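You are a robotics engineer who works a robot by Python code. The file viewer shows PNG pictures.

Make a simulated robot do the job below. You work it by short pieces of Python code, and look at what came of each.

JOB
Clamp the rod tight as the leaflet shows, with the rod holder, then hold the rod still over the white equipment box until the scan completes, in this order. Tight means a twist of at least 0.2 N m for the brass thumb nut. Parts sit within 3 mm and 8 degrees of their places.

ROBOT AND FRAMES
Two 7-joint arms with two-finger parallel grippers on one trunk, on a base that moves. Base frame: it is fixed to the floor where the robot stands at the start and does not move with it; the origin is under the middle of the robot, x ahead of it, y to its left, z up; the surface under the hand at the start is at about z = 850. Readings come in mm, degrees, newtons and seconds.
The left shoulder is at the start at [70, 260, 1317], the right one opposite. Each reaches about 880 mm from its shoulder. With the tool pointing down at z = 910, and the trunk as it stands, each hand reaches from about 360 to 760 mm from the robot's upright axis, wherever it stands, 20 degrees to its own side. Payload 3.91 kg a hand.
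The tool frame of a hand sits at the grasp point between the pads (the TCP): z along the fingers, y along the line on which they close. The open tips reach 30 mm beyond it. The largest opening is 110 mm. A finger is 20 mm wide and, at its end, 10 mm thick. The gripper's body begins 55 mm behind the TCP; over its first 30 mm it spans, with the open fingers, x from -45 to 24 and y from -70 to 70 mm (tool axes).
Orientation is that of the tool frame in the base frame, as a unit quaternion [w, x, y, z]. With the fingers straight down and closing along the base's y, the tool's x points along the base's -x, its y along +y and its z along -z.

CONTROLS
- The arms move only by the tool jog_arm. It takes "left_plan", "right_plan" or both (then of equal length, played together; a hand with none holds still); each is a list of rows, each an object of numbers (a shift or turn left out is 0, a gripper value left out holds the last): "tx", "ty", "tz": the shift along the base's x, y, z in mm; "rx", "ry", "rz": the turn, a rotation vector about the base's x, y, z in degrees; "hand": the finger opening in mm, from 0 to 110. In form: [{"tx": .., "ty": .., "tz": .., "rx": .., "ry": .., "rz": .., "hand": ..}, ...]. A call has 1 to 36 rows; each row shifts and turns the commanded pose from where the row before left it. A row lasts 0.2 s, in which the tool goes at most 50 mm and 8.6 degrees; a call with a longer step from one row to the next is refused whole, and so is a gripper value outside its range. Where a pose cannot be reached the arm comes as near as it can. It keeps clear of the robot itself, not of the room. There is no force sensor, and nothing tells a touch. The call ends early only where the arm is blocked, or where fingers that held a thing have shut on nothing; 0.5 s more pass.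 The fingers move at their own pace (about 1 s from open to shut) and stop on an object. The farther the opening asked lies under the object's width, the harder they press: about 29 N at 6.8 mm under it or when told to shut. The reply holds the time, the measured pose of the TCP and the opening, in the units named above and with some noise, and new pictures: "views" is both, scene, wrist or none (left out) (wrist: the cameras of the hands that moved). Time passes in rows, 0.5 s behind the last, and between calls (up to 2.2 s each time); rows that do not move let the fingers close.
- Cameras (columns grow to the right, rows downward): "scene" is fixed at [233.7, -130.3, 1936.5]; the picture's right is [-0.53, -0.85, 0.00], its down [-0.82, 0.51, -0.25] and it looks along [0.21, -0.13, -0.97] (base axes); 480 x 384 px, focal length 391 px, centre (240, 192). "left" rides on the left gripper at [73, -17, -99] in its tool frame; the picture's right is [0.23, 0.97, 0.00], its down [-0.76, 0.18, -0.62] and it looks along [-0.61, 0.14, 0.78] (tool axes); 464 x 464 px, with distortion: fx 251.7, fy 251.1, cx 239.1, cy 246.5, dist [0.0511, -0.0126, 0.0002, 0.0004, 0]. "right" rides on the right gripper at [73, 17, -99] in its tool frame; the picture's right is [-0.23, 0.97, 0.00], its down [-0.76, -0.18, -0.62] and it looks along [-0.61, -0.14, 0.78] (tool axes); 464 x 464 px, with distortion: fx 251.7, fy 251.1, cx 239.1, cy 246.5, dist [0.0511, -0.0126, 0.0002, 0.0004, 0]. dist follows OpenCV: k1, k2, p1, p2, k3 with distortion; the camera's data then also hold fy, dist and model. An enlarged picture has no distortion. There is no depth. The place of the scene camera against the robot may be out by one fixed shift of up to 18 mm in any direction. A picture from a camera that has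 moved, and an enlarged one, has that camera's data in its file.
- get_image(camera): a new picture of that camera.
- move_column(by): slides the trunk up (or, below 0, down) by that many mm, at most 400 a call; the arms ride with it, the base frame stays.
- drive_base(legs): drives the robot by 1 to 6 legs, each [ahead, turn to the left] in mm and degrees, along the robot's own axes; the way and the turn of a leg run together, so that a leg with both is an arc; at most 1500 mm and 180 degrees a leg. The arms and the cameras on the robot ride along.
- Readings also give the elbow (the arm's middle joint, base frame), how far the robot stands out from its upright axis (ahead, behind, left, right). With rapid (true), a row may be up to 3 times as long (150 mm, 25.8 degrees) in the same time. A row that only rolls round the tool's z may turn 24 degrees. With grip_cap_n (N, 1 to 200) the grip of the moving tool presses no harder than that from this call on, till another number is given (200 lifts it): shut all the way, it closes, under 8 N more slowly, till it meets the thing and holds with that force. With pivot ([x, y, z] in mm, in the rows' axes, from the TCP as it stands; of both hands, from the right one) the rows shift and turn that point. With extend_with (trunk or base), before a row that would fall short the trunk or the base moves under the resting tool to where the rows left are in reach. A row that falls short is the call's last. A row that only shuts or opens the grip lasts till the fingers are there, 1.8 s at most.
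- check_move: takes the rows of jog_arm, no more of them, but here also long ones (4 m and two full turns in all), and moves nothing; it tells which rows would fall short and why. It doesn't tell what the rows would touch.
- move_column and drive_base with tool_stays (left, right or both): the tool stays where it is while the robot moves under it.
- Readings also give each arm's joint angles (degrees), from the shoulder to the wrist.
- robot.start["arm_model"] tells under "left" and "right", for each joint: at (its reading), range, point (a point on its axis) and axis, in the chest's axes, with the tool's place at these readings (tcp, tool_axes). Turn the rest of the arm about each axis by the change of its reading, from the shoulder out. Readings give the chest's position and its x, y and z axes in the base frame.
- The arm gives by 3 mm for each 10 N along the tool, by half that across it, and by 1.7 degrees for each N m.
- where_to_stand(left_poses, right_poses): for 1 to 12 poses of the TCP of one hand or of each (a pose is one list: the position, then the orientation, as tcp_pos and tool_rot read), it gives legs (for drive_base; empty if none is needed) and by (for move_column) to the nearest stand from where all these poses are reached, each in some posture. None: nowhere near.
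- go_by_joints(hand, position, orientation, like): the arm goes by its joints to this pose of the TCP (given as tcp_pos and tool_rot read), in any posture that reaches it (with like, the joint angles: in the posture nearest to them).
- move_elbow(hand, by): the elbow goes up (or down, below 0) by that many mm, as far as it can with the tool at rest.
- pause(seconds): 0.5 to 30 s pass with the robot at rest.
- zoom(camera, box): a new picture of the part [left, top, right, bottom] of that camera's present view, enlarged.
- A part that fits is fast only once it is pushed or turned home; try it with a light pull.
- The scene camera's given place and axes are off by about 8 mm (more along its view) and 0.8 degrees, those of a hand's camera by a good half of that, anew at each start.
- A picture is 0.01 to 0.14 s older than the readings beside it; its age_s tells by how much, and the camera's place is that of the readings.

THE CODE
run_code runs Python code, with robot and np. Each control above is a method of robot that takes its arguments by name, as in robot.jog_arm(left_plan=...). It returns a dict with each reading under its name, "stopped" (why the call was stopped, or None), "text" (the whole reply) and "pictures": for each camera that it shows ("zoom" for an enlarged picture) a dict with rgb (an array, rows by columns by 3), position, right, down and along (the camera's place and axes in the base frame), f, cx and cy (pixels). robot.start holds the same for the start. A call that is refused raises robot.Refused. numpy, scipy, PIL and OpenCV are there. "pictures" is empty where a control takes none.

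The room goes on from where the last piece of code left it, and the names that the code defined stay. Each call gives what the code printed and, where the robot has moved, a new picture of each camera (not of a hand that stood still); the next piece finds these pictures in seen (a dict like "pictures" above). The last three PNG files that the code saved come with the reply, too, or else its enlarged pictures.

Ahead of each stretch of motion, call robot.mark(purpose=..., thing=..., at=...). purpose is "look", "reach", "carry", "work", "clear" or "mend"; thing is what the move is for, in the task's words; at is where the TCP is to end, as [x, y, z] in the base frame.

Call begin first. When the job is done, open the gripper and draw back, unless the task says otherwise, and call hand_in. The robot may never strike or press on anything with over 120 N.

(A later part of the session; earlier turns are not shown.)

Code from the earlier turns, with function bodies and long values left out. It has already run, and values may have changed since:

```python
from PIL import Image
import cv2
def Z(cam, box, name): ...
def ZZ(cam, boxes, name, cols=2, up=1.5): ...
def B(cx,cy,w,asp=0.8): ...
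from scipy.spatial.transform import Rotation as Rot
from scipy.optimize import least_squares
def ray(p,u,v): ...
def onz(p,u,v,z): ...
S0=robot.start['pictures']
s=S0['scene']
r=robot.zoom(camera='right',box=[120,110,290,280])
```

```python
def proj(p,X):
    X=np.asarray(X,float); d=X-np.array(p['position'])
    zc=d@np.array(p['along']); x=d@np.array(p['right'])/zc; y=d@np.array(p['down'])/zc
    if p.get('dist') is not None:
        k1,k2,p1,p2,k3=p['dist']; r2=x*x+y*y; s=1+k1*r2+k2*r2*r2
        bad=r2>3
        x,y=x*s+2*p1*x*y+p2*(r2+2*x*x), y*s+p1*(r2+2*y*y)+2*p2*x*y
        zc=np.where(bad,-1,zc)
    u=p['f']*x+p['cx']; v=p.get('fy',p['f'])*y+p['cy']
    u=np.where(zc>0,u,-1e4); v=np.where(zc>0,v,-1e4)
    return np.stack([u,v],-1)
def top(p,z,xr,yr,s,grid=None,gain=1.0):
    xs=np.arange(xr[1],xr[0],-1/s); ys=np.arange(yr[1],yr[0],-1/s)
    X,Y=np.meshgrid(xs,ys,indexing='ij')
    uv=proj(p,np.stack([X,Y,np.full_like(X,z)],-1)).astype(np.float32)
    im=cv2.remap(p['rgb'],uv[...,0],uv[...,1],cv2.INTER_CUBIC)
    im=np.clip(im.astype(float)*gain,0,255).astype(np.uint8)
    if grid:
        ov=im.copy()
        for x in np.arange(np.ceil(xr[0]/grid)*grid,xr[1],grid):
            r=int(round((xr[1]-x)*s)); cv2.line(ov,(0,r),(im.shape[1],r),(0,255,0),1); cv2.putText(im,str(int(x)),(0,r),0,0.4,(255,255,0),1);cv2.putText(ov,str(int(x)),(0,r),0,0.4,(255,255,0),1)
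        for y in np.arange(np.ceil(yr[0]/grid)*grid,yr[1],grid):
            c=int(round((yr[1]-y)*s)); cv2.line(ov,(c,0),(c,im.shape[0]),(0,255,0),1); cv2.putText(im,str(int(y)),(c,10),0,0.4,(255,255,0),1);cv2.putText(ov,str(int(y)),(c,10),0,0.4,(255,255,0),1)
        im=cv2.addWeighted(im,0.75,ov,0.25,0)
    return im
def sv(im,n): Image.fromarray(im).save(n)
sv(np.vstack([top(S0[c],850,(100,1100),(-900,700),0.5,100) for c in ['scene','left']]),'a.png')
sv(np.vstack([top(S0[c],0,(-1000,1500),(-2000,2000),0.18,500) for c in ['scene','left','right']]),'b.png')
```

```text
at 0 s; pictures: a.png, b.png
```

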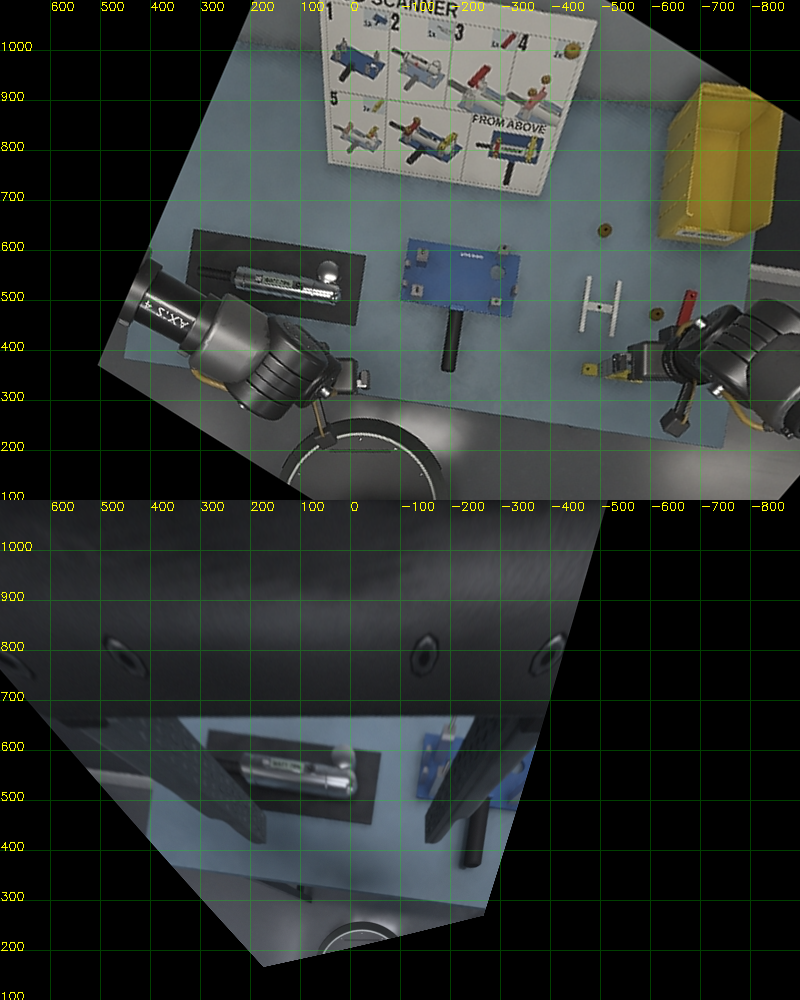

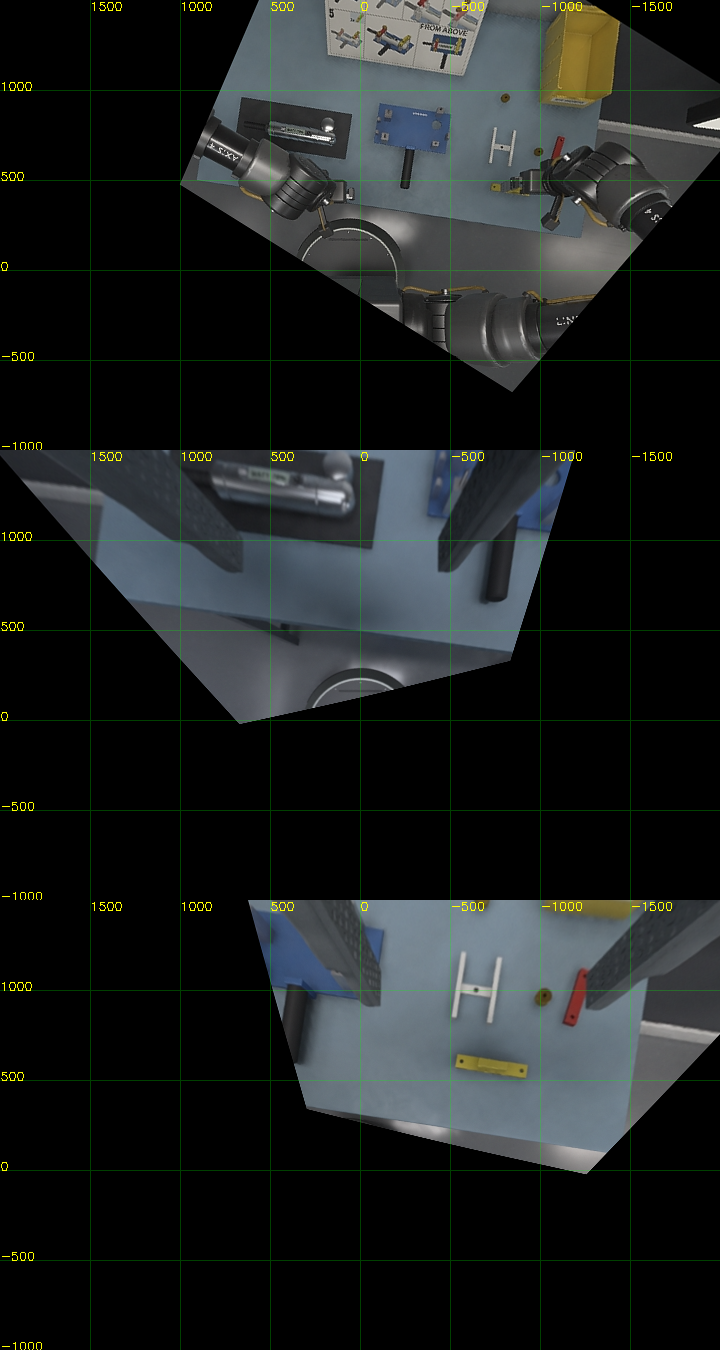

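```python
def q2R(q): return Rot.from_quat([q[1],q[2],q[3],q[0]]).as_matrix()
def R2q(R):
    x,y,z,w=Rot.from_matrix(R).as_quat(); return [w,x,y,z]
def hi(cam, box=None, k=4):
    # undistorted mosaic, k times enlarged
    W,H=(480,384) if cam=='scene' else (464,464)
    if box is None: box=[0,0,W,H]
    tw,th=W//k,H//k
    xs=list(range(box[0],box[2],tw-4)); ys=list(range(box[1],box[3],th-4))
    base=S0[cam]; f=base['f']*k
    out=np.zeros(((box[3]-box[1])*k,(box[2]-box[0])*k,3),np.uint8)
    cx=(base['cx']-box[0])*k; cy=(base['cy']-box[1])*k
    ps=[]
    for y in ys:
        for x in xs:
            x0=min(x,W-tw); y0=min(y,H-th)
            p=robot.zoom(camera=cam,box=[x0,y0,x0+tw,y0+th])['pictures']['zoom']; ps.append(p)
            s=f/p['f']
            M=np.array([[s,0,cx-s*p['cx']],[0,s,cy-s*p['cy']]])
            w=cv2.warpAffine(p['rgb'],M,(out.shape[1],out.shape[0]),flags=cv2.INTER_LINEAR)
            m=cv2.warpAffine(np.full(p['rgb'].shape[:2],255,np.uint8),M,(out.shape[1],out.shape[0]))==255
            out[m]=w[m]
    d=dict(rgb=out,f=f,cx=cx,cy=cy,cam=cam)
    for key in ['position','right','down','along']: d[key]=np.mean([p[key] for p in ps],0)
    d['sd']=np.std([p['position'] for p in ps],0)
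    return d
import time
t=time.time()
P={}
P['s0']=hi('scene',[20,80,380,300],5)
P['l0']=hi('left',[0,80,464,340],4)
P['r0']=hi('right',[60,70,464,330],4)
print(time.time()-t,[P[k]['sd'] for k in P])
for k,h in [('l0','left'),('r0','right')]:
    p=P[k]; im=np.clip(p['rgb']*1.5,0,255).astype(np.uint8)
    T=np.array(robot.start[h+'_tcp_pos']);R=q2R(robot.start[h+'_tool_rot'])
    print(R.T@(p['position']-T))
    for x in(-10,10):
        for y in(-55,55):
            uv=proj(p,T+R@np.array([x,y,30])); cv2.circle(im,tuple(int(a) for a in uv),3,(255,0,0),-1); print(k,x,y,uv)
    sv(im,k+'.png')
sv(np.clip(P['s0']['rgb']*1.3,0,255).astype(np.uint8),'s0.png')
```

```text
21.6126708984375 [array([0., 0., 0.]), array([0., 0., 0.]), array([0., 0., 0.])]
[  73.   -17.6 -100.2]
l0 -10 -55 [577.1 497.6]
l0 -10 55 [1277.2  635.5]
l0 10 -55 [577.1 368.7]
l0 10 55 [1333.6  531. ]
[  73.3   16.9 -100.9]
r0 -10 -55 [402.3 672.8]
r0 -10 55 [1100.1  536.1]
r0 10 -55 [346.7 568.5]
r0 10 55 [1100.6  407.5]
at 0 s; pictures: l0.png, r0.png, s0.png
```

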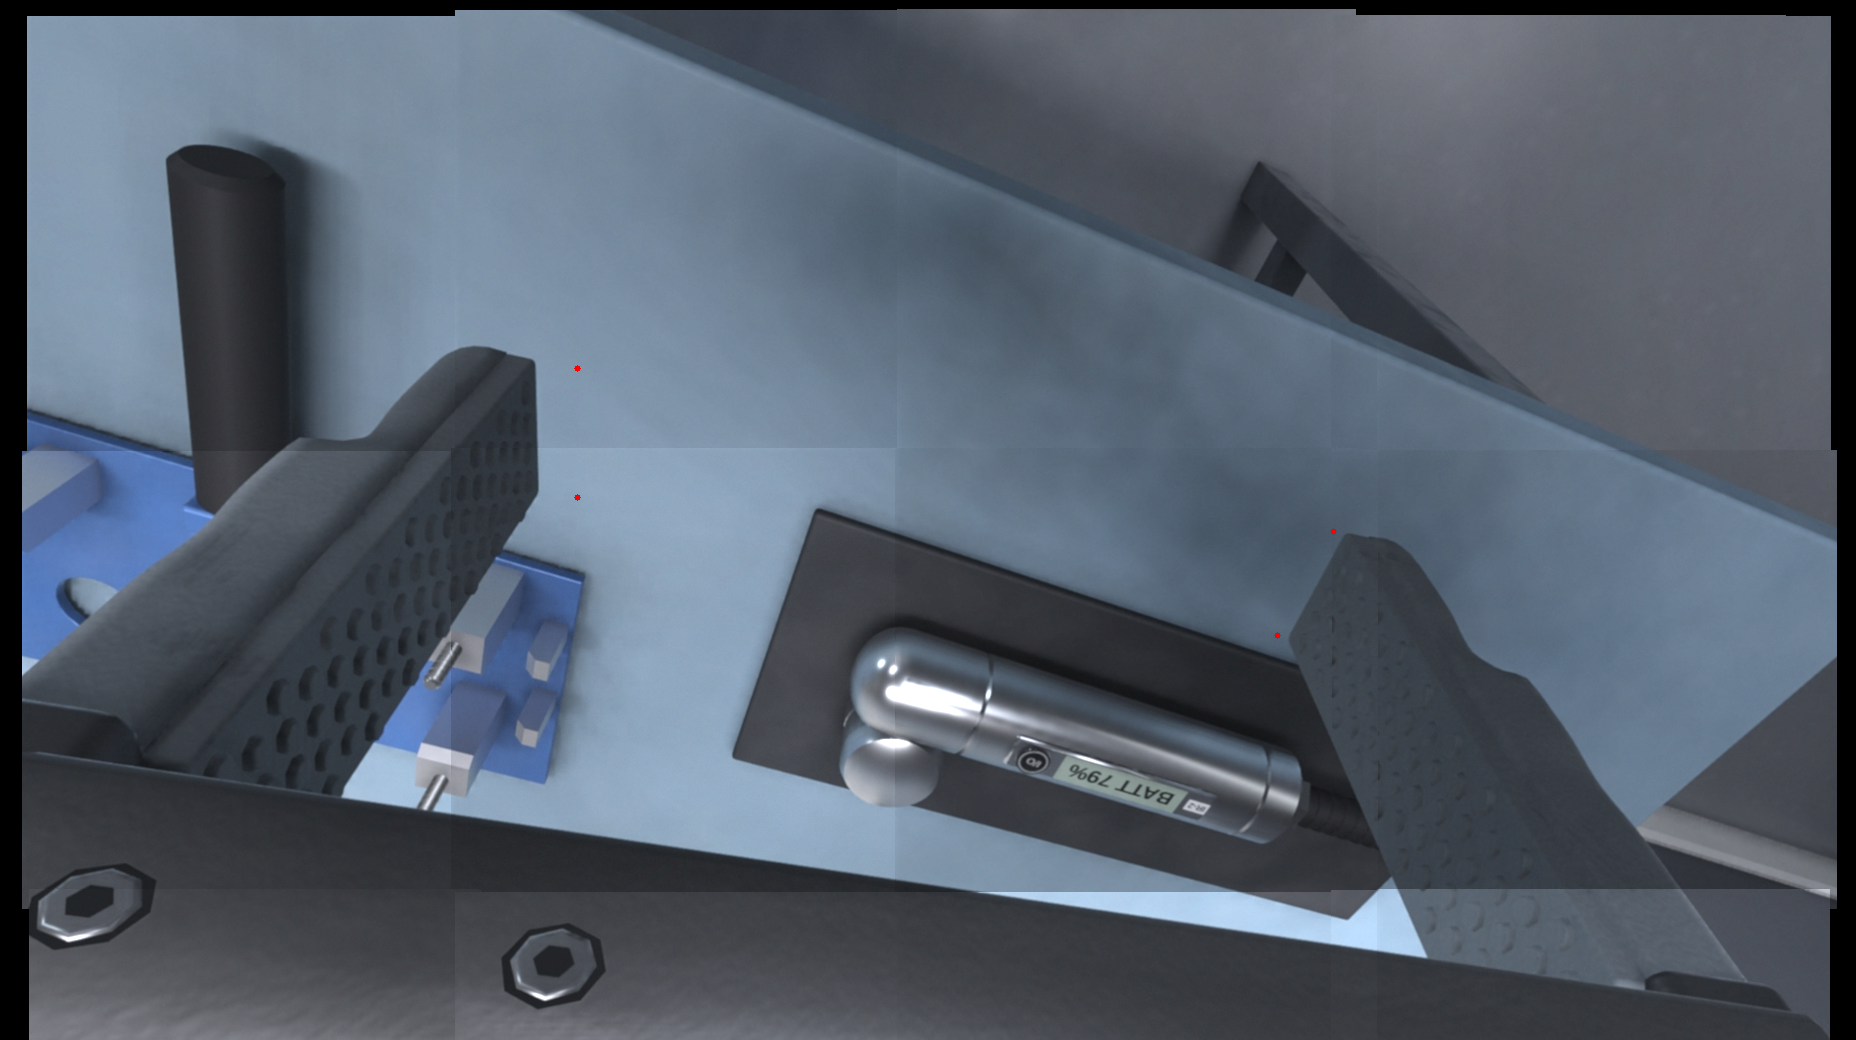

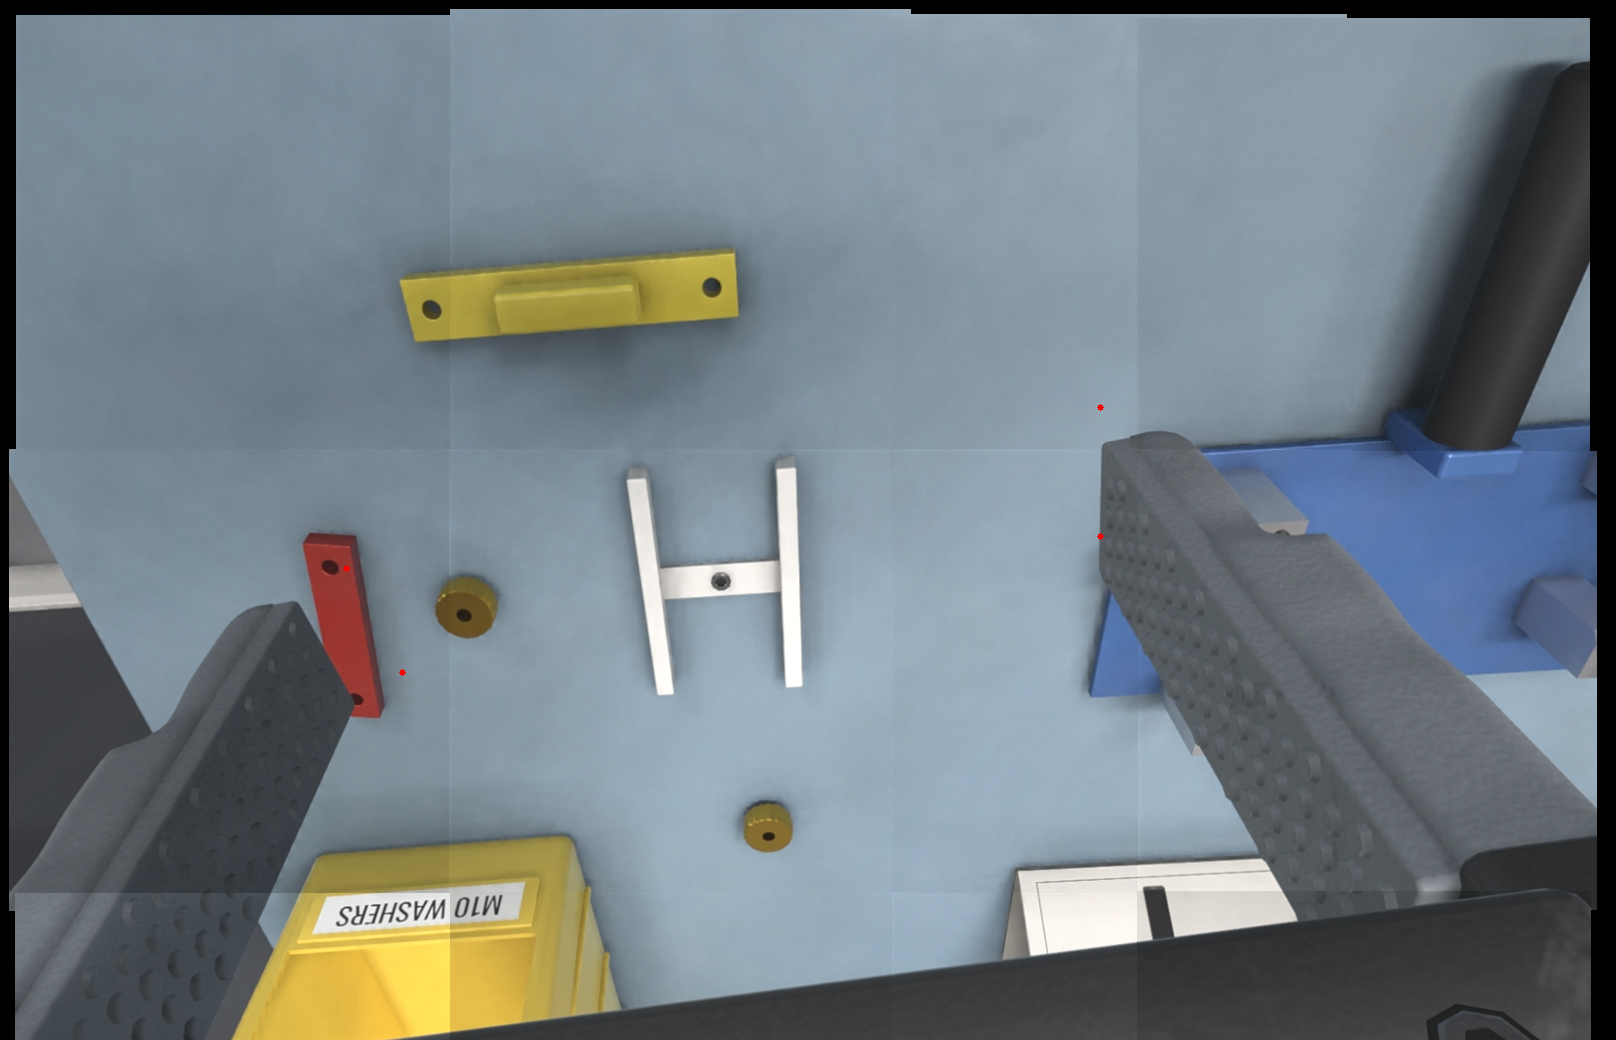

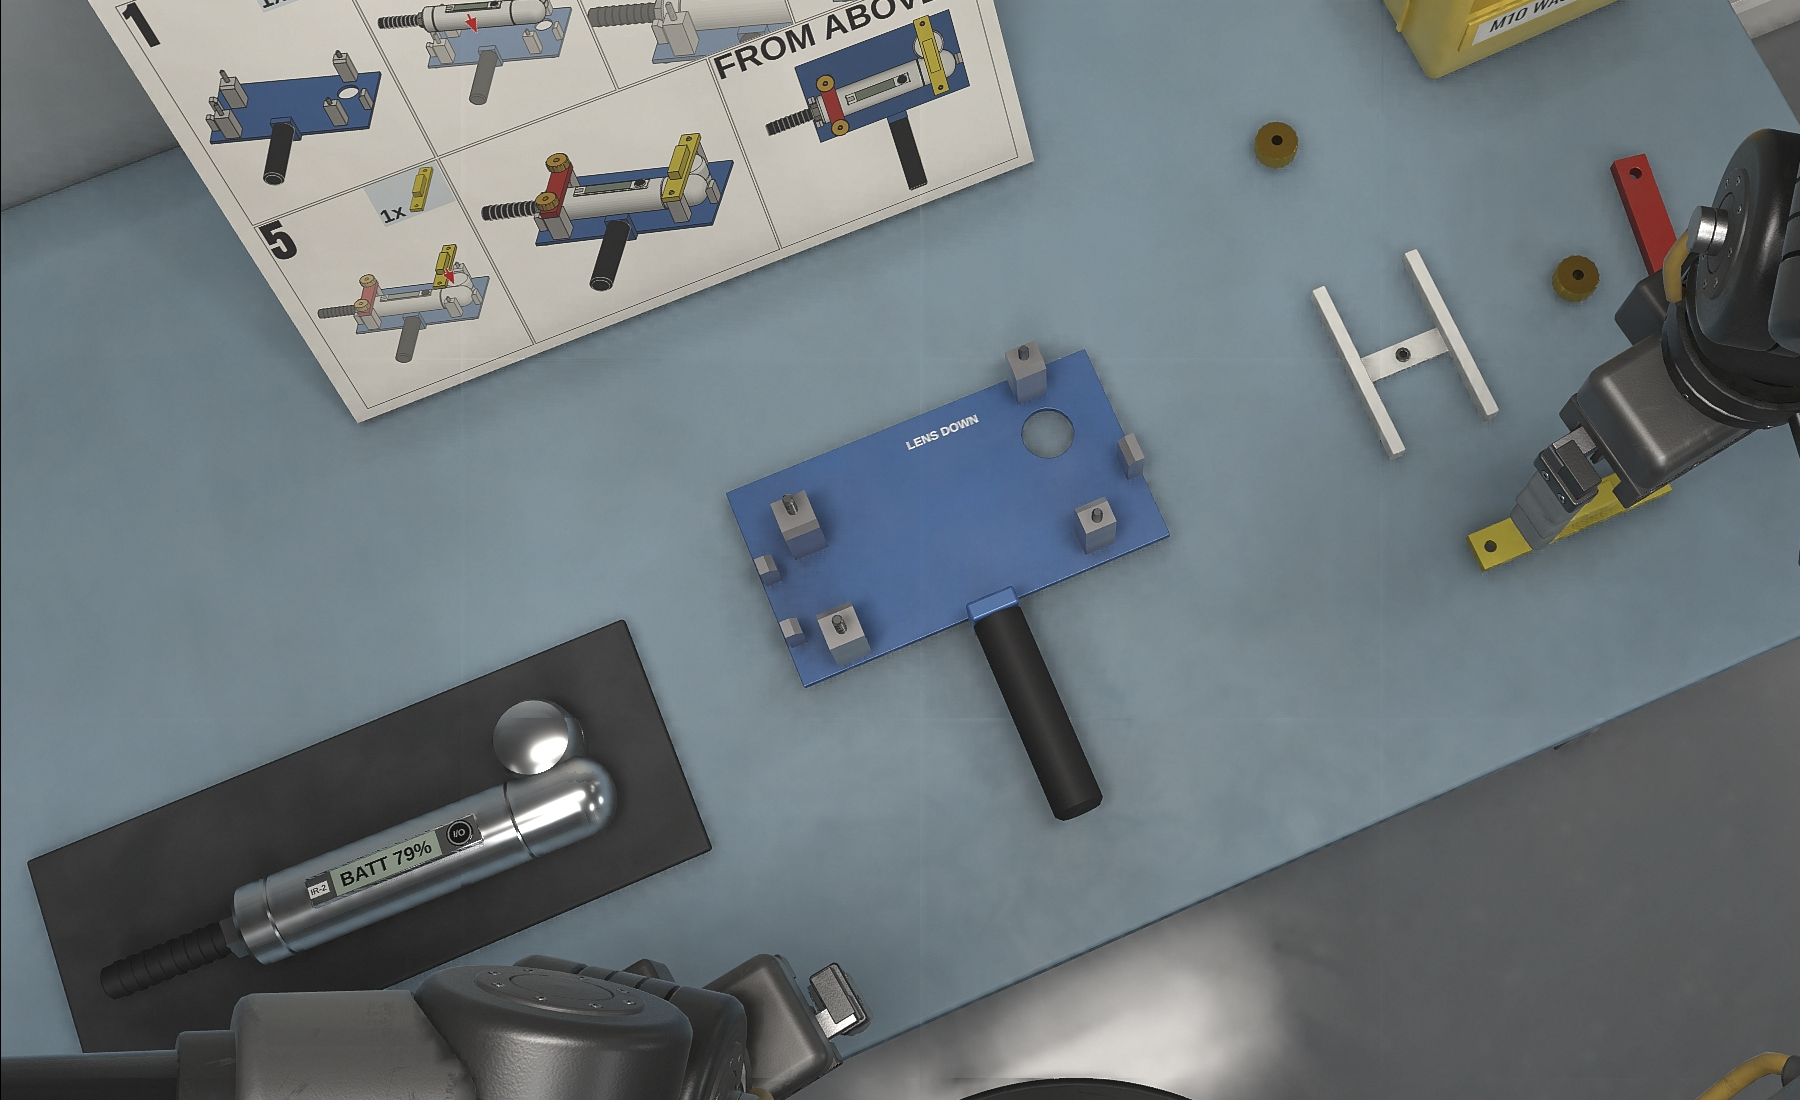

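```python
OBS={}  # (shot,name)->(u,v,sigma px)
def add(shot,sig=1.5,**kw):
    for n,uv in kw.items(): OBS[(shot,n)]=(uv[0],uv[1],uv[2] if len(uv)>2 else sig)
add('s0',hfl=(727,492),hnl=(805,684),hfr=(1084,349),hnr=(1169,532),sn=(838,620),sf=(788,498),mnr=(711,847),mfr=(625,620),mfl=(28,861),H=(1403,354),n1=(1277,140),n2=(1578,274),rf=(1636,173),yl=(1490,546),leaf=(1033,161),
    Hfl=(1318,289),Hfr=(1410,252),Hnl=(1398,451),Hnr=(1492,410))
add('l0',hfl=(546,782),hnl=(584,578),sn=(434,682),mnr=(817,513),mfr=(733,757),mfl=(1348,918))
add('r0',hfr=(1091,697),H=(721,581),n1=(768,836),n2=(464,615),rf=(356,699),yl=(711,287),leaf=(1018,870),Hfl=(794,686),Hfr=(666,694),Hnl=(785,469),Hnr=(637,478))
add('s0',io=(459,833),ir=(318,889)); add('l0',io=(1033,761),ir=(1196,807))
CORR={c:np.zeros(6) for c in ['scene','left','right']}
SH={}
def camR(p): 
    R=np.stack([p['right'],p['down'],p['along']],1); U,_,V=np.linalg.svd(R); return U@V
def cor(p,c=None,sh=None):
    if isinstance(p,str):
        if sh is None: sh=SH.get(p)
        p=P[p]
    c=CORR[p['cam']] if c is None else c
    if sh is not None: c=c+sh
    if '_R' not in p: p['_R']=camR(p)
    R=p['_R']; q=dict(p); q['position']=p['position']+R@c[:3]
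    R2=R@Rot.from_rotvec(np.radians(c[3:])).as_matrix()
    q['right'],q['down'],q['along']=R2.T
    return q
def tri(lst):
    A=np.zeros((3,3));b=np.zeros(3)
    for p,u,v in lst:
        o,d=ray(p,u,v);M=np.eye(3)-np.outer(d,d);A+=M;b+=M@o
    return np.linalg.solve(A,b)
PT={}; ZP={'leaf':(851,3)}; 
EXTRA=[]
def BA(verbose=True,shs=(0.3,0.05)):
    names=sorted({n for (s,n) in OBS if sum(1 for k in OBS if k[1]==n)>=2})
    shots=sorted({s for (s,n) in OBS})
    cams=list(CORR)
    X0=[tri([(cor(s),*OBS[(s,n)][:2]) for (s,m) in OBS if m==n]) for n in names]
    x0=np.concatenate([np.concatenate([CORR[c] for c in cams]),np.zeros(6*len(shots)),np.ravel(X0)])
    keys={s:[n for n in names if (s,n) in OBS] for s in shots}
    def un(x):
        C={c:x[6*i:6*i+6] for i,c in enumerate(cams)}
        S={s:x[18+6*i:24+6*i] for i,s in enumerate(shots)}
        X=dict(zip(names,x[18+6*len(shots):].reshape(-1,3)))
        return C,S,X
    def f(x,rep=False):
        C,S,X=un(x); r=[]
        for s in shots:
            if keys[s]:
                q=cor(P[s],C[P[s]['cam']],S[s]); o=np.array([OBS[(s,n)] for n in keys[s]])
                e=proj(q,np.array([X[n] for n in keys[s]]))-o[:,:2]
                if rep: print(s,'rms %.1f'%np.sqrt((e**2).mean()),[(n,np.round(a,1).tolist()) for n,a in zip(keys[s],e) if np.abs(a).max()>2.5],np.round(S[s],2).tolist())
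                r.append((e/o[:,2:]).ravel())
            r.append(S[s]/np.repeat(shs,3))
        for c in cams: r.append(C[c]/(np.array([12,12,15,.6,.6,.6]) if c=='scene' else np.array([3,3,4,.35,.35,.35])))
        for n,(z,sg) in ZP.items():
            if n in X: r.append([(X[n][2]-z)/sg])
        for g in EXTRA: r.append(np.ravel(g(C,S,X)))
        return np.concatenate(r)
    sol=least_squares(f,x0,loss='soft_l1',f_scale=2)
    C,S,X=un(sol.x); CORR.update(C); SH.update(S); PT.update(X)
    if verbose:
        f(sol.x,True); sd=np.sqrt(np.diag(np.linalg.inv(sol.jac.T@sol.jac))); Cs,_,Xs=un(sd)
        for c in cams: print(c,np.round(C[c],2).tolist(),np.round(Cs[c],2).tolist())
        for n in names: print(n,X[n],Xs[n])
def samez(*ns,sg=0.3):
    return lambda C,S,X:[(X[a][2]-X[b][2])/sg for a,b in zip([n for n in ns if n in X],[n for n in ns if n in X][1:])]
EXTRA+=[samez('hfl','hnl','hfr','hnr'),samez('mnr','mfr','mfl'),samez('n1','n2'),samez('Hfl','Hfr','Hnl','Hnr')]
BA()
```

```text
l0 rms 0.6 [] [0.01, 0.01, -0.0, -0.0, 0.0, 0.01]
r0 rms 0.3 [] [-0.0, -0.01, 0.01, 0.0, -0.0, -0.0]
s0 rms 0.6 [] [0.01, -0.0, 0.0, 0.0, 0.0, -0.0]
scene [11.18, -5.87, 1.55, 0.64, 0.44, -0.39] [7.18, 8.54, 7.21, 0.44, 0.37, 0.27]
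left [0.86, 1.07, -0.39, -0.01, 0.12, 0.41] [2.74, 2.63, 2.97, 0.28, 0.27, 0.26]
right [-0.35, -1.14, 1.44, 0.25, -0.0, -0.22] [2.76, 2.7, 2.86, 0.31, 0.29, 0.29]
H [ 491.4 -525.1  854.3] [4.  3.6 4.2]
Hfl [ 550.6 -503.2  861.1] [4.2 3.6 3.4]
Hfr [ 541.8 -563.2  861.1] [4.3 3.9 3.4]
Hnl [ 441.8 -487.2  861. ] [3.5 3.3 3.4]
Hnr [ 432.8 -546.9  861. ] [3.6 3.6 3.4]
hfl [ 625.1 -144.4  856.9] [4.6 3.1 3.3]
hfr [ 592.1 -365.8  856.8] [4.4 3.2 3.3]
hnl [ 502.  -126.8  856.8] [3.8 3.  3.3]
io [516.5  65.5 905.7] [4.4 3.7 3.9]
ir [529.5 141.7 903.4] [4.6 4.4 4. ]
leaf [ 714.  -404.4  851.5] [5.  3.5 2.7]
mfl [639.  282.7 856.9] [5.5 5.7 3.8]
mfr [588.8 -58.3 856.9] [4.6 3.3 3.8]
mnr [450.2 -38.  856.9] [3.6 3.1 3.8]
n1 [ 643.1 -534.1  864.7] [4.9 3.9 3.6]
n2 [ 476.7 -638.6  864.7] [4.  4.3 3.6]
rf [ 513.3 -709.4  859.4] [4.7 5.2 5.3]
sn [ 506.8 -159.5  926. ] [3.8 2.9 3.4]
yl [ 367.  -500.5  859.1] [3.4 3.4 5.3]
at 0 s; pictures: none, as the robot has not moved
```

```python
def Rz(a): return Rot.from_euler('z',a,degrees=True).as_matrix()
def top2(p,org,ang,z,xr,yr,s,grid=10,gain=1.4,alpha=0.18):
    xs=np.arange(xr[1],xr[0],-1/s); ys=np.arange(yr[1],yr[0],-1/s)
    X,Y=np.meshgrid(xs,ys,indexing='ij')
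    W=np.stack([X,Y,np.full_like(X,z)],-1)@Rz(ang).T+np.array([org[0],org[1],0])
    uv=proj(p,W).astype(np.float32)
    im=cv2.remap(p['rgb'],uv[...,0],uv[...,1],cv2.INTER_CUBIC)
    im=np.clip(im.astype(float)*gain,0,255).astype(np.uint8)
    if grid:
        ov=im.copy(); T=[]
        for x in np.arange(np.ceil(xr[0]/grid)*grid,xr[1],grid):
            r=int(round((xr[1]-x)*s)); cv2.line(ov,(0,r),(im.shape[1],r),(0,255,0),1); T.append((str(int(x)),(0,r+4)))
        for y in np.arange(np.ceil(yr[0]/grid)*grid,yr[1],grid):
            c=int(round((yr[1]-y)*s)); cv2.line(ov,(c,0),(c,im.shape[0]),(0,255,0),1); T.append((str(int(y)),(c-8,10)))
        im=cv2.addWeighted(im,1-alpha,ov,alpha,0)
        for t,xy in T: cv2.putText(im,t,xy,0,0.4,(255,255,0),1)
    return im
d=PT['hfl']-PT['hfr']; HA=np.degrees(np.arctan2(d[1],d[0]))-90; HO=(PT['hnl']+PT['hfr'])/2; print(HA,HO)
sv(top2(cor('s0'),HO,HA,857,(-80,80),(-130,130),5),'a.png')
sv(top2(cor('s0'),(520,85),-9.5,880,(-40,80),(-120,200),5),'b.png')
sv(top2(cor('s0'),HO,HA,900,(-80,80),(-130,130),5),'c.png')
```

```text
-8.479567230321678 [ 547.1 -246.3  856.8]
at 0 s; pictures: a.png, b.png, c.png
```

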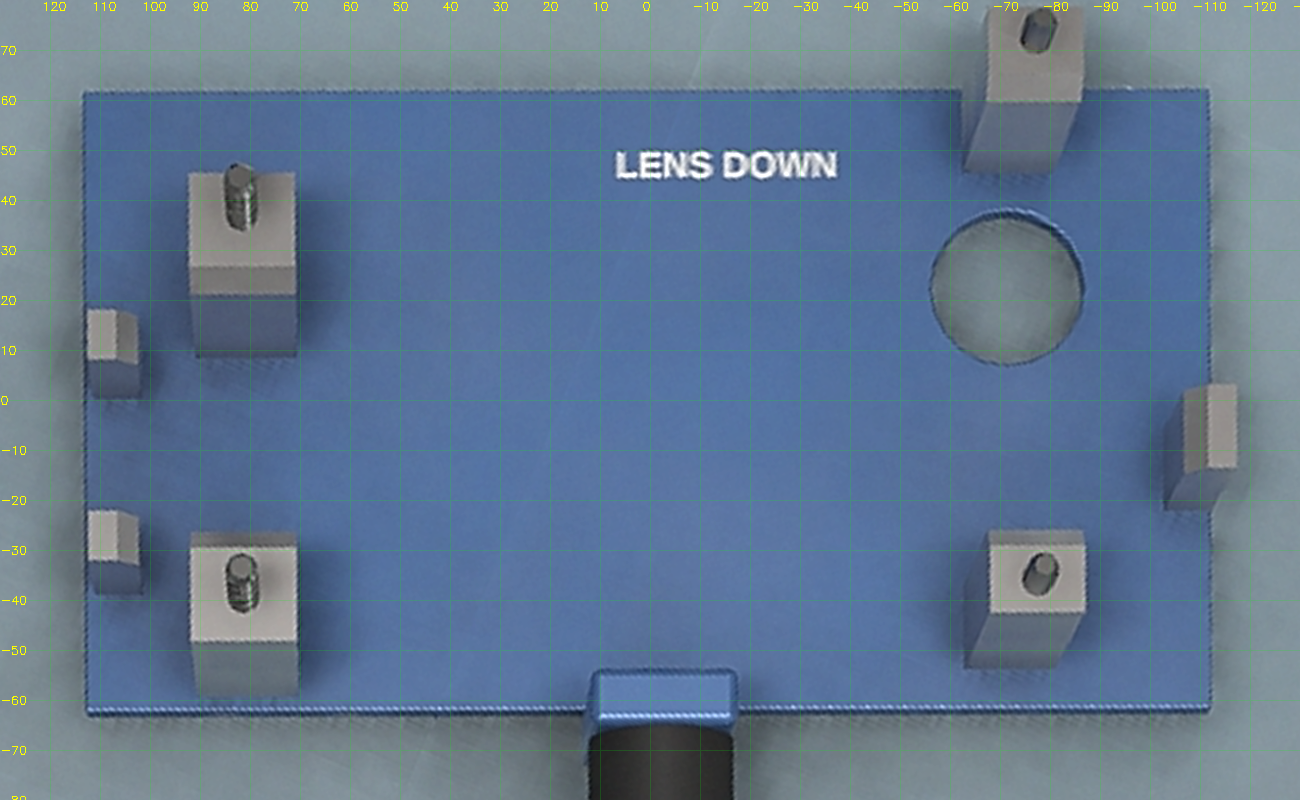

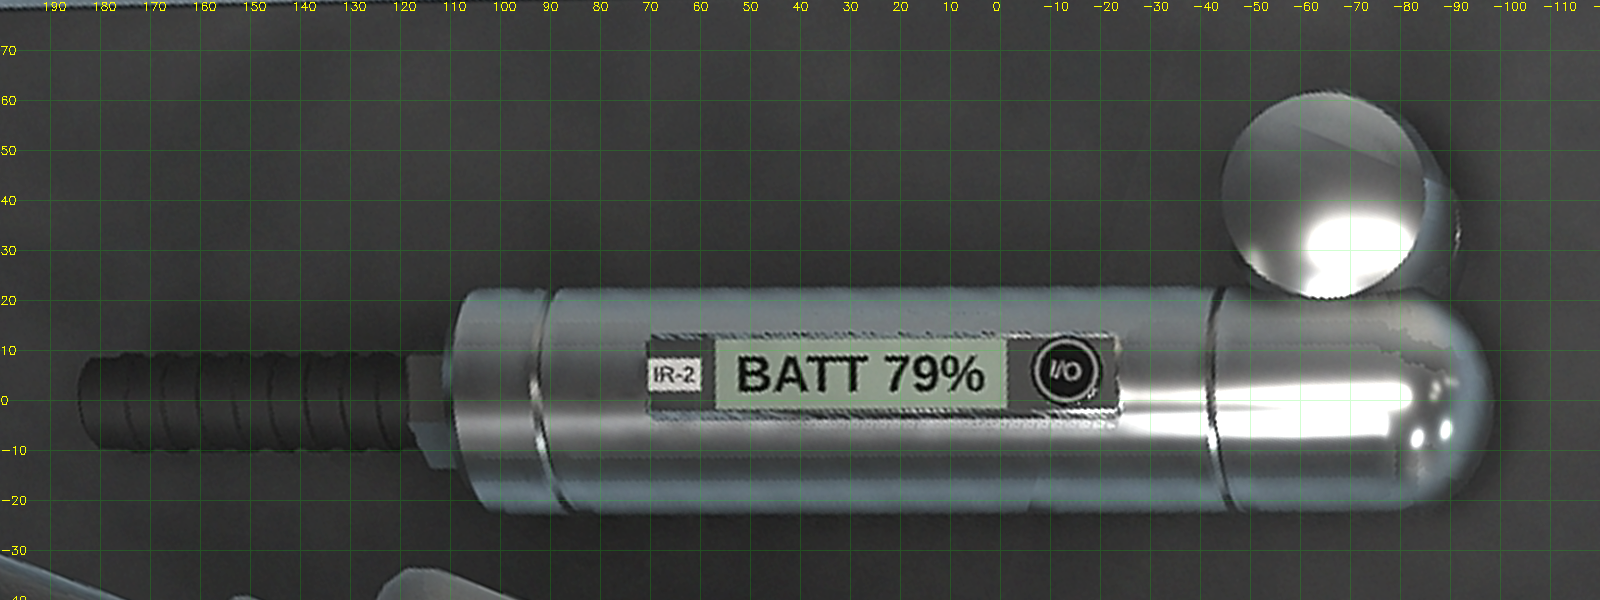

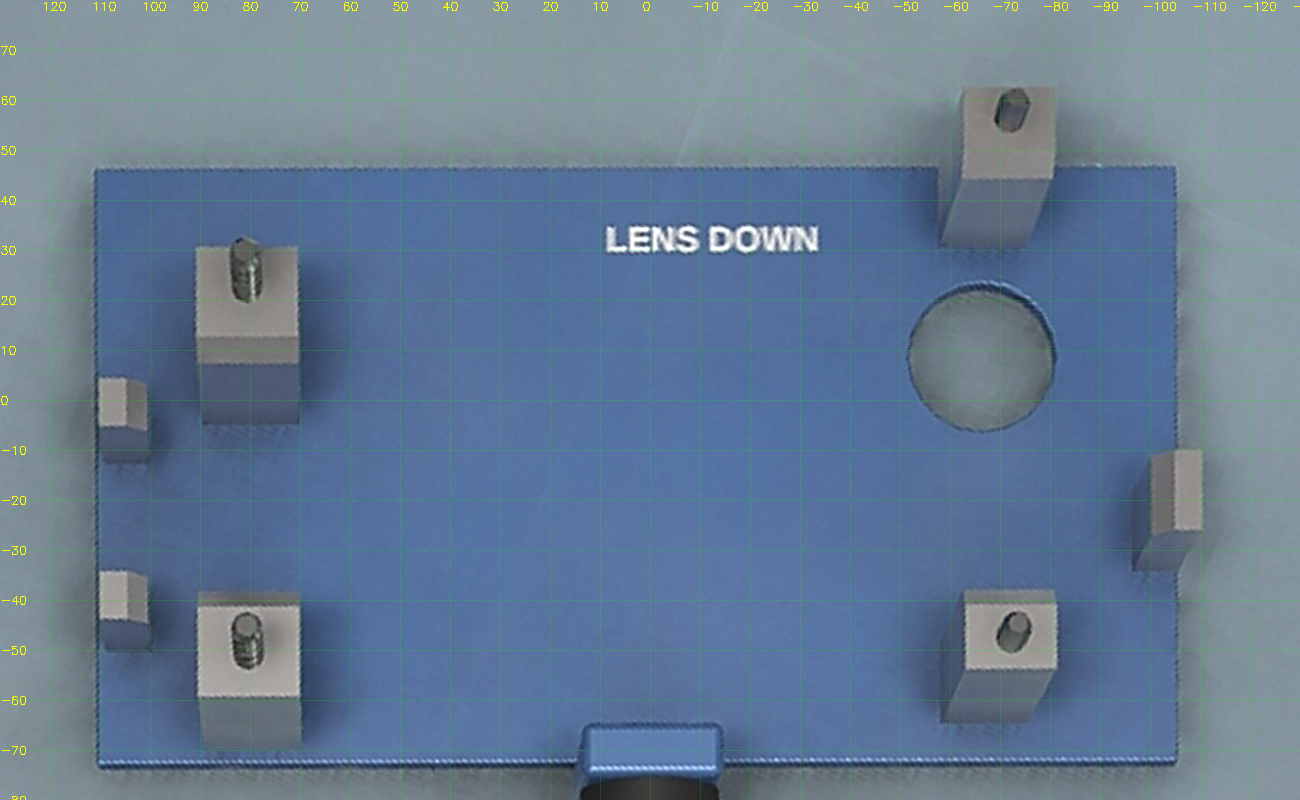

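```python
ST=dict(robot.start)
RD=q2R([0,0,1,0])
def ori(yaw): return Rz(yaw)@RD
def pose(h): return np.array(ST[h+'_tcp_pos'],float), q2R(ST[h+'_tool_rot'])
def yaw_of(R):
    M=R@RD.T; return np.degrees(np.arctan2(M[1,0],M[0,0]))
def tilt_of(R): return np.degrees(Rot.from_matrix(R@ori(yaw_of(R)).T).as_rotvec())[:2]
CMD={h:pose(h) for h in ['left','right']}
GW={'left':110,'right':110}
def upd(r,show=True):
    for k,v in r.items():
        if k!='pictures': ST[k]=v
    if show:
        print('t',r.get('time'),'stopped',r['stopped'],'chest',ST['chest position'],'base',ST['robot x, y, heading'])
        for h in ['left','right']:
            p,R=pose(h); print(' ',h,p,'yaw %.1f'%yaw_of(R),'tilt',np.round(tilt_of(R),2).tolist(),'w',ST[h+'_gripper_width'],'err',p-CMD[h][0],np.round(np.degrees(Rot.from_matrix(R@CMD[h][1].T).as_rotvec()),2).tolist(),'q',np.round(ST[h+'_joint angles']).tolist())
    return r
def rv(Ra,Rb): return np.degrees(Rot.from_matrix(Rb@Ra.T).as_rotvec())
def plan(h,wps,v=45,w=8,rnd=25,start=None):
    # wps: list of (pos,R or None,hand or None); flowing path with rounded corners
    p0,R0=CMD[h] if start is None else start
    ps=[np.array(p0,float)];Rs=[R0];gs=[]
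    for wp in wps:
        ps.append(np.array(wp[0],float)); Rs.append(Rs[-1] if len(wp)<2 or wp[1] is None else wp[1]); gs.append(wp[2] if len(wp)>2 else None)
    L=[max(np.linalg.norm(ps[i+1]-ps[i])/v,np.linalg.norm(rv(Rs[i],Rs[i+1]))/w,1e-3) for i in range(len(wps))]
    C=np.concatenate([[0],np.cumsum(L)]); tot=C[-1]
    def at(s):
        i=min(max(np.searchsorted(C,s,side='left')-1,0),len(L)-1); a=(s-C[i])/L[i]
        return ps[i]+a*(ps[i+1]-ps[i]), Rot.from_rotvec(np.radians(a*rv(Rs[i],Rs[i+1]))).as_matrix()@Rs[i], i
    if tot<=1: wts=[1]
    else:
        n=int(np.ceil(tot+1.0)); wts=[0.5]+[1]*(n-2)+[0.5]
    ss=np.cumsum(wts)/np.sum(wts)*tot
    out=[]
    for s in ss:
        p,R,i=at(s)
        d=min(rnd/v,s,tot-s)
        if d>1e-6: p=np.mean([at(t)[0] for t in np.linspace(s-d,s+d,9)],0)
        out.append((p,R,gs[i]))
    return out
def rows(h,seq):
    p,R=CMD[h]; out=[]
    for (q,S,g) in seq:
        d=q-p; r=rv(R,S); row=dict(zip(['tx','ty','tz','rx','ry','rz'],[round(float(a),3) for a in [*d,*r]]))
        if g is not None: row['hand']=float(g)
        out.append(row); p,R=q,S
    return out
def mk(left,right):
    n=max(len(left or []),len(right or [])); kw={}
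    for h,seq in (('left',left),('right',right)):
        if seq: kw[h+'_plan']=rows(h,seq)+[{'tx':0}]*(n-len(seq))
    return kw
def chk(left=None,right=None):
    r=robot.check_move(**mk(left,right)); print(r['text']); return r
def run(left=None,right=None,show=True,**k):
    r=robot.jog_arm(**mk(left,right),**k)
    for h,seq in (('left',left),('right',right)):
        if seq: CMD[h]=(seq[-1][0].copy(),seq[-1][1].copy())
    upd(r,show)
    if r['stopped']: print(r['text'])
    return r
def HW(x,y,z): 
    q=HO+Rz(HA)@np.array([x,y,0]); q[2]=z; return q
sv(top2(cor('r0'),(0,0),0,859,(320,680),(-740,-470),3,grid=20),'a.png')
chk(left=plan('left',[((520,87,965),ori(80.5),70),((520,87,892),),((520,87,965),),(HW(-14,0,965),ori(81.5)),(HW(-14,0,892),)]))
chk(right=plan('right',[((478,-704,960),ori(-8),50),((478,-704,882),),((478,-704,980),),(HW(-14,81,980),ori(-8.5)),(HW(-14,81,930),)]))
```

```text
left hand would fall short: row 19, 20, 21, 22, 23 (row 19: joint 2 at its end (1 is at the shoulder); short by 7.0 mm and 0.0 degrees; no clear posture reaches the last pose from here; with extend_with the robot looks for a place from which the rows are in reach)
right hand would fall short: row 8, 9, 22, 23, 24, 25, 26 (row 8: joint 1 at its end (1 is at the shoulder); short by 29.0 mm and 1.0 degrees; another posture of the arm reaches the last pose; with extend_with the robot looks for a place from which the rows are in reach)
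at 0 s; pictures: scene, a.png
```

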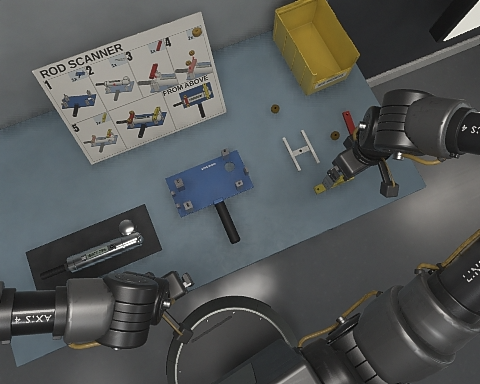

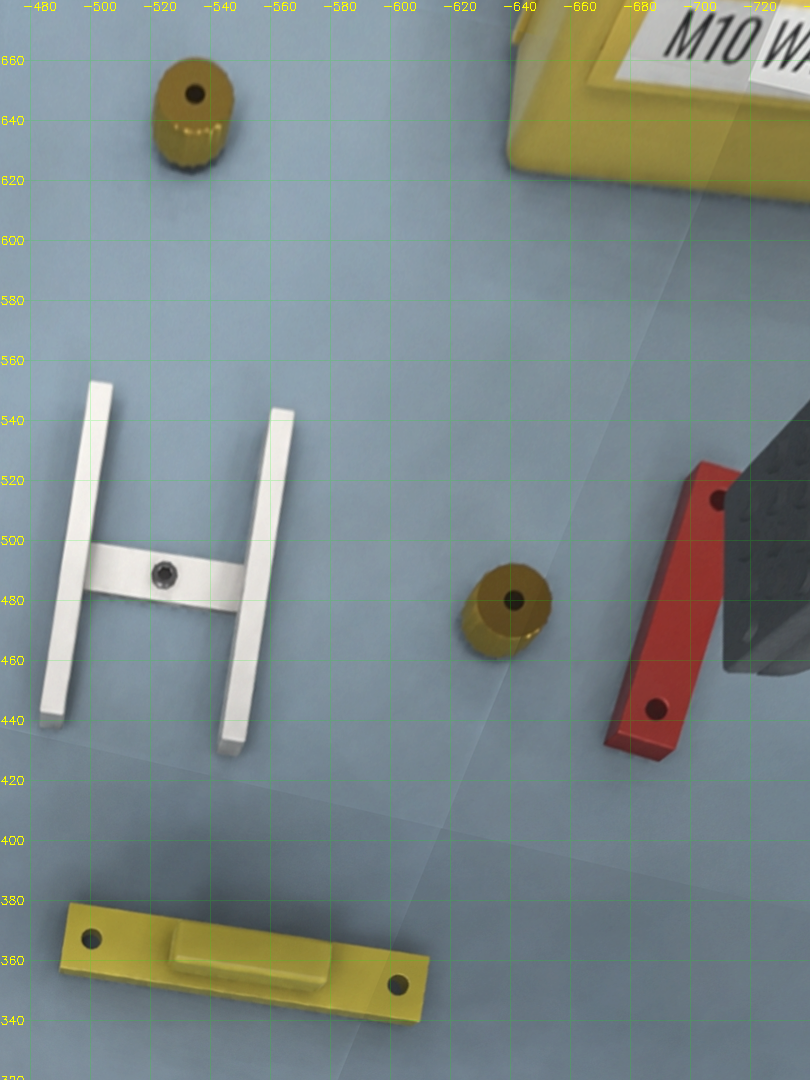

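```python
def PQ(p,yaw): return [float(a) for a in [*p,*R2q(ori(yaw))]]
LP=[PQ((520,87,892),80.5),PQ(HW(-14,0,892),81.5),PQ(HW(-14,0,970),81.5),PQ(HW(-150,0,885),-8.5)]
RP=[PQ((478,-699,882),-17),PQ((477,-639,882),-17),PQ((643,-534,882),-17),PQ((360,-551,890),81),PQ(HW(-50,81,930),-8),PQ(HW(22,81,930),-8),PQ(HW(4,-72,930),-8)]
r=robot.where_to_stand(left_poses=LP,right_poses=RP); print(r['text'])
AM=robot.start['arm_model']
def fk(h,q):
    m=AM[h]; R=np.eye(3); t=np.zeros(3); pts=[]
    for i in range(7):
        a=np.array(m['axis'][i]);p=np.array(m['point'][i])
        pts.append(R@p+t)
        Ri=Rot.from_rotvec(a/np.linalg.norm(a)*np.radians(q[i]-m['at'][i])).as_matrix()
        t=R@(p-Ri@p)+t; R=R@Ri
    return R@np.array(m['tcp'])+t, R@np.array(m['tool_axes']).T, np.array(pts)
for h in AM: 
    p,R,pts=fk(h,np.zeros(7)); print(h,p,np.round(R,2).tolist(),pts.tolist())
def ikall(h,p,R,base=(0,0,0),cz=1316,n=30,seed=0):
    Rb=Rz(base[2]); o=np.array([base[0],base[1],cz]); pc=Rb.T@(np.array(p)-o); Rc=Rb.T@R
    lo,hi_=np.array(AM[h]['range']).T; rng=np.random.default_rng(seed); out=[]
    for k in range(n):
        def f(q):
            a,b,_=fk(h,q); return np.concatenate([a-pc,rv(b,Rc)*5])
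        s=least_squares(f,rng.uniform(lo,hi_),bounds=(lo,hi_),max_nfev=40)
        if s.cost<0.5: out.append((s.x,Rb@fk(h,s.x)[2][3]+o))
    return sorted(out,key=lambda a:a[1][2])
for q,e in ikall('right',(478,-699,882),ori(-17)): print(q,e)
```

```text
legs: [[0.0, -33.7], [270.4, 0.0], [0.0, 33.7]]
by: 100.0
left [  70.   260.3 -878.1] [[-1.0, -0.0, 0.0], [-0.0, 1.0, -0.0], [-0.0, -0.0, -1.0]] [[69.8, 188.1, 0.0], [69.81309111505726, 260.4999958663718, -0.02066814103512371], [69.83431229371914, 260.4188464953622, -113.53059266061696], [100.89025623987916, 260.38806257100146, -378.46909004814836], [69.95074757090703, 260.379895830303, -610.6030960374194], [69.96962796749634, 260.29170123379913, -688.1403249358252], [69.99154405577653, 260.29300902478394, -743.1403205537774]]
right [  69.9 -260.  -877.9] [[-1.0, 0.0, 0.0], [0.0, 1.0, -0.0], [-0.0, -0.0, -1.0]] [[69.8, -187.5, 0.1], [69.80327737783999, -259.7999999247385, 0.10037630749809168], [69.85907950504118, -259.8219077291409, -113.52051264418506], [100.90398353426555, -259.96536176485904, -378.360470646666], [69.87690364417051, -259.9627344103601, -610.3899952908171], [69.94772784367808, -260.04995402707397, -687.9110722742492], [69.91355360264618, -259.9865443374281, -742.9111160136183]]
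[ 40.8  31.   28.9  41.9  44.  -92.  -68.3] [ 297.4 -467.6 1094.3]
[ 41.7  44.7  25.8  27.  -62.2 -78.   29.2] [ 263.1 -535.7 1140.9]
[ 56.1  49.7 -11.8   8.7 -67.2 -50.6  39.8] [ 294.1 -544.3 1202.4]
[  69.5   47.3 -105.    14.4  -67.2   24.6   81.1] [ 328.3 -517.4 1211.3]
[  69.7   47.8 -105.    15.8  -66.9   24.1   81.8] [ 326.3 -520.2 1213. ]
[  69.8   48.2 -105.    16.6  -66.8   23.9   82.2] [ 325.  -521.8 1214. ]
[ 60.9  48.9 -20.2   2.2 -65.6 -44.9  38.1] [ 308.3 -538.1 1216.8]
[ 65.8  39.   58.7   2.   65.5 -44.8 -98.2] [ 329.6 -518.4 1217.1]
[ 61.   48.9 -20.3   2.  -65.5 -44.8  38. ] [ 308.7 -537.9 1217.1]
at 0 s; pictures: scene
```

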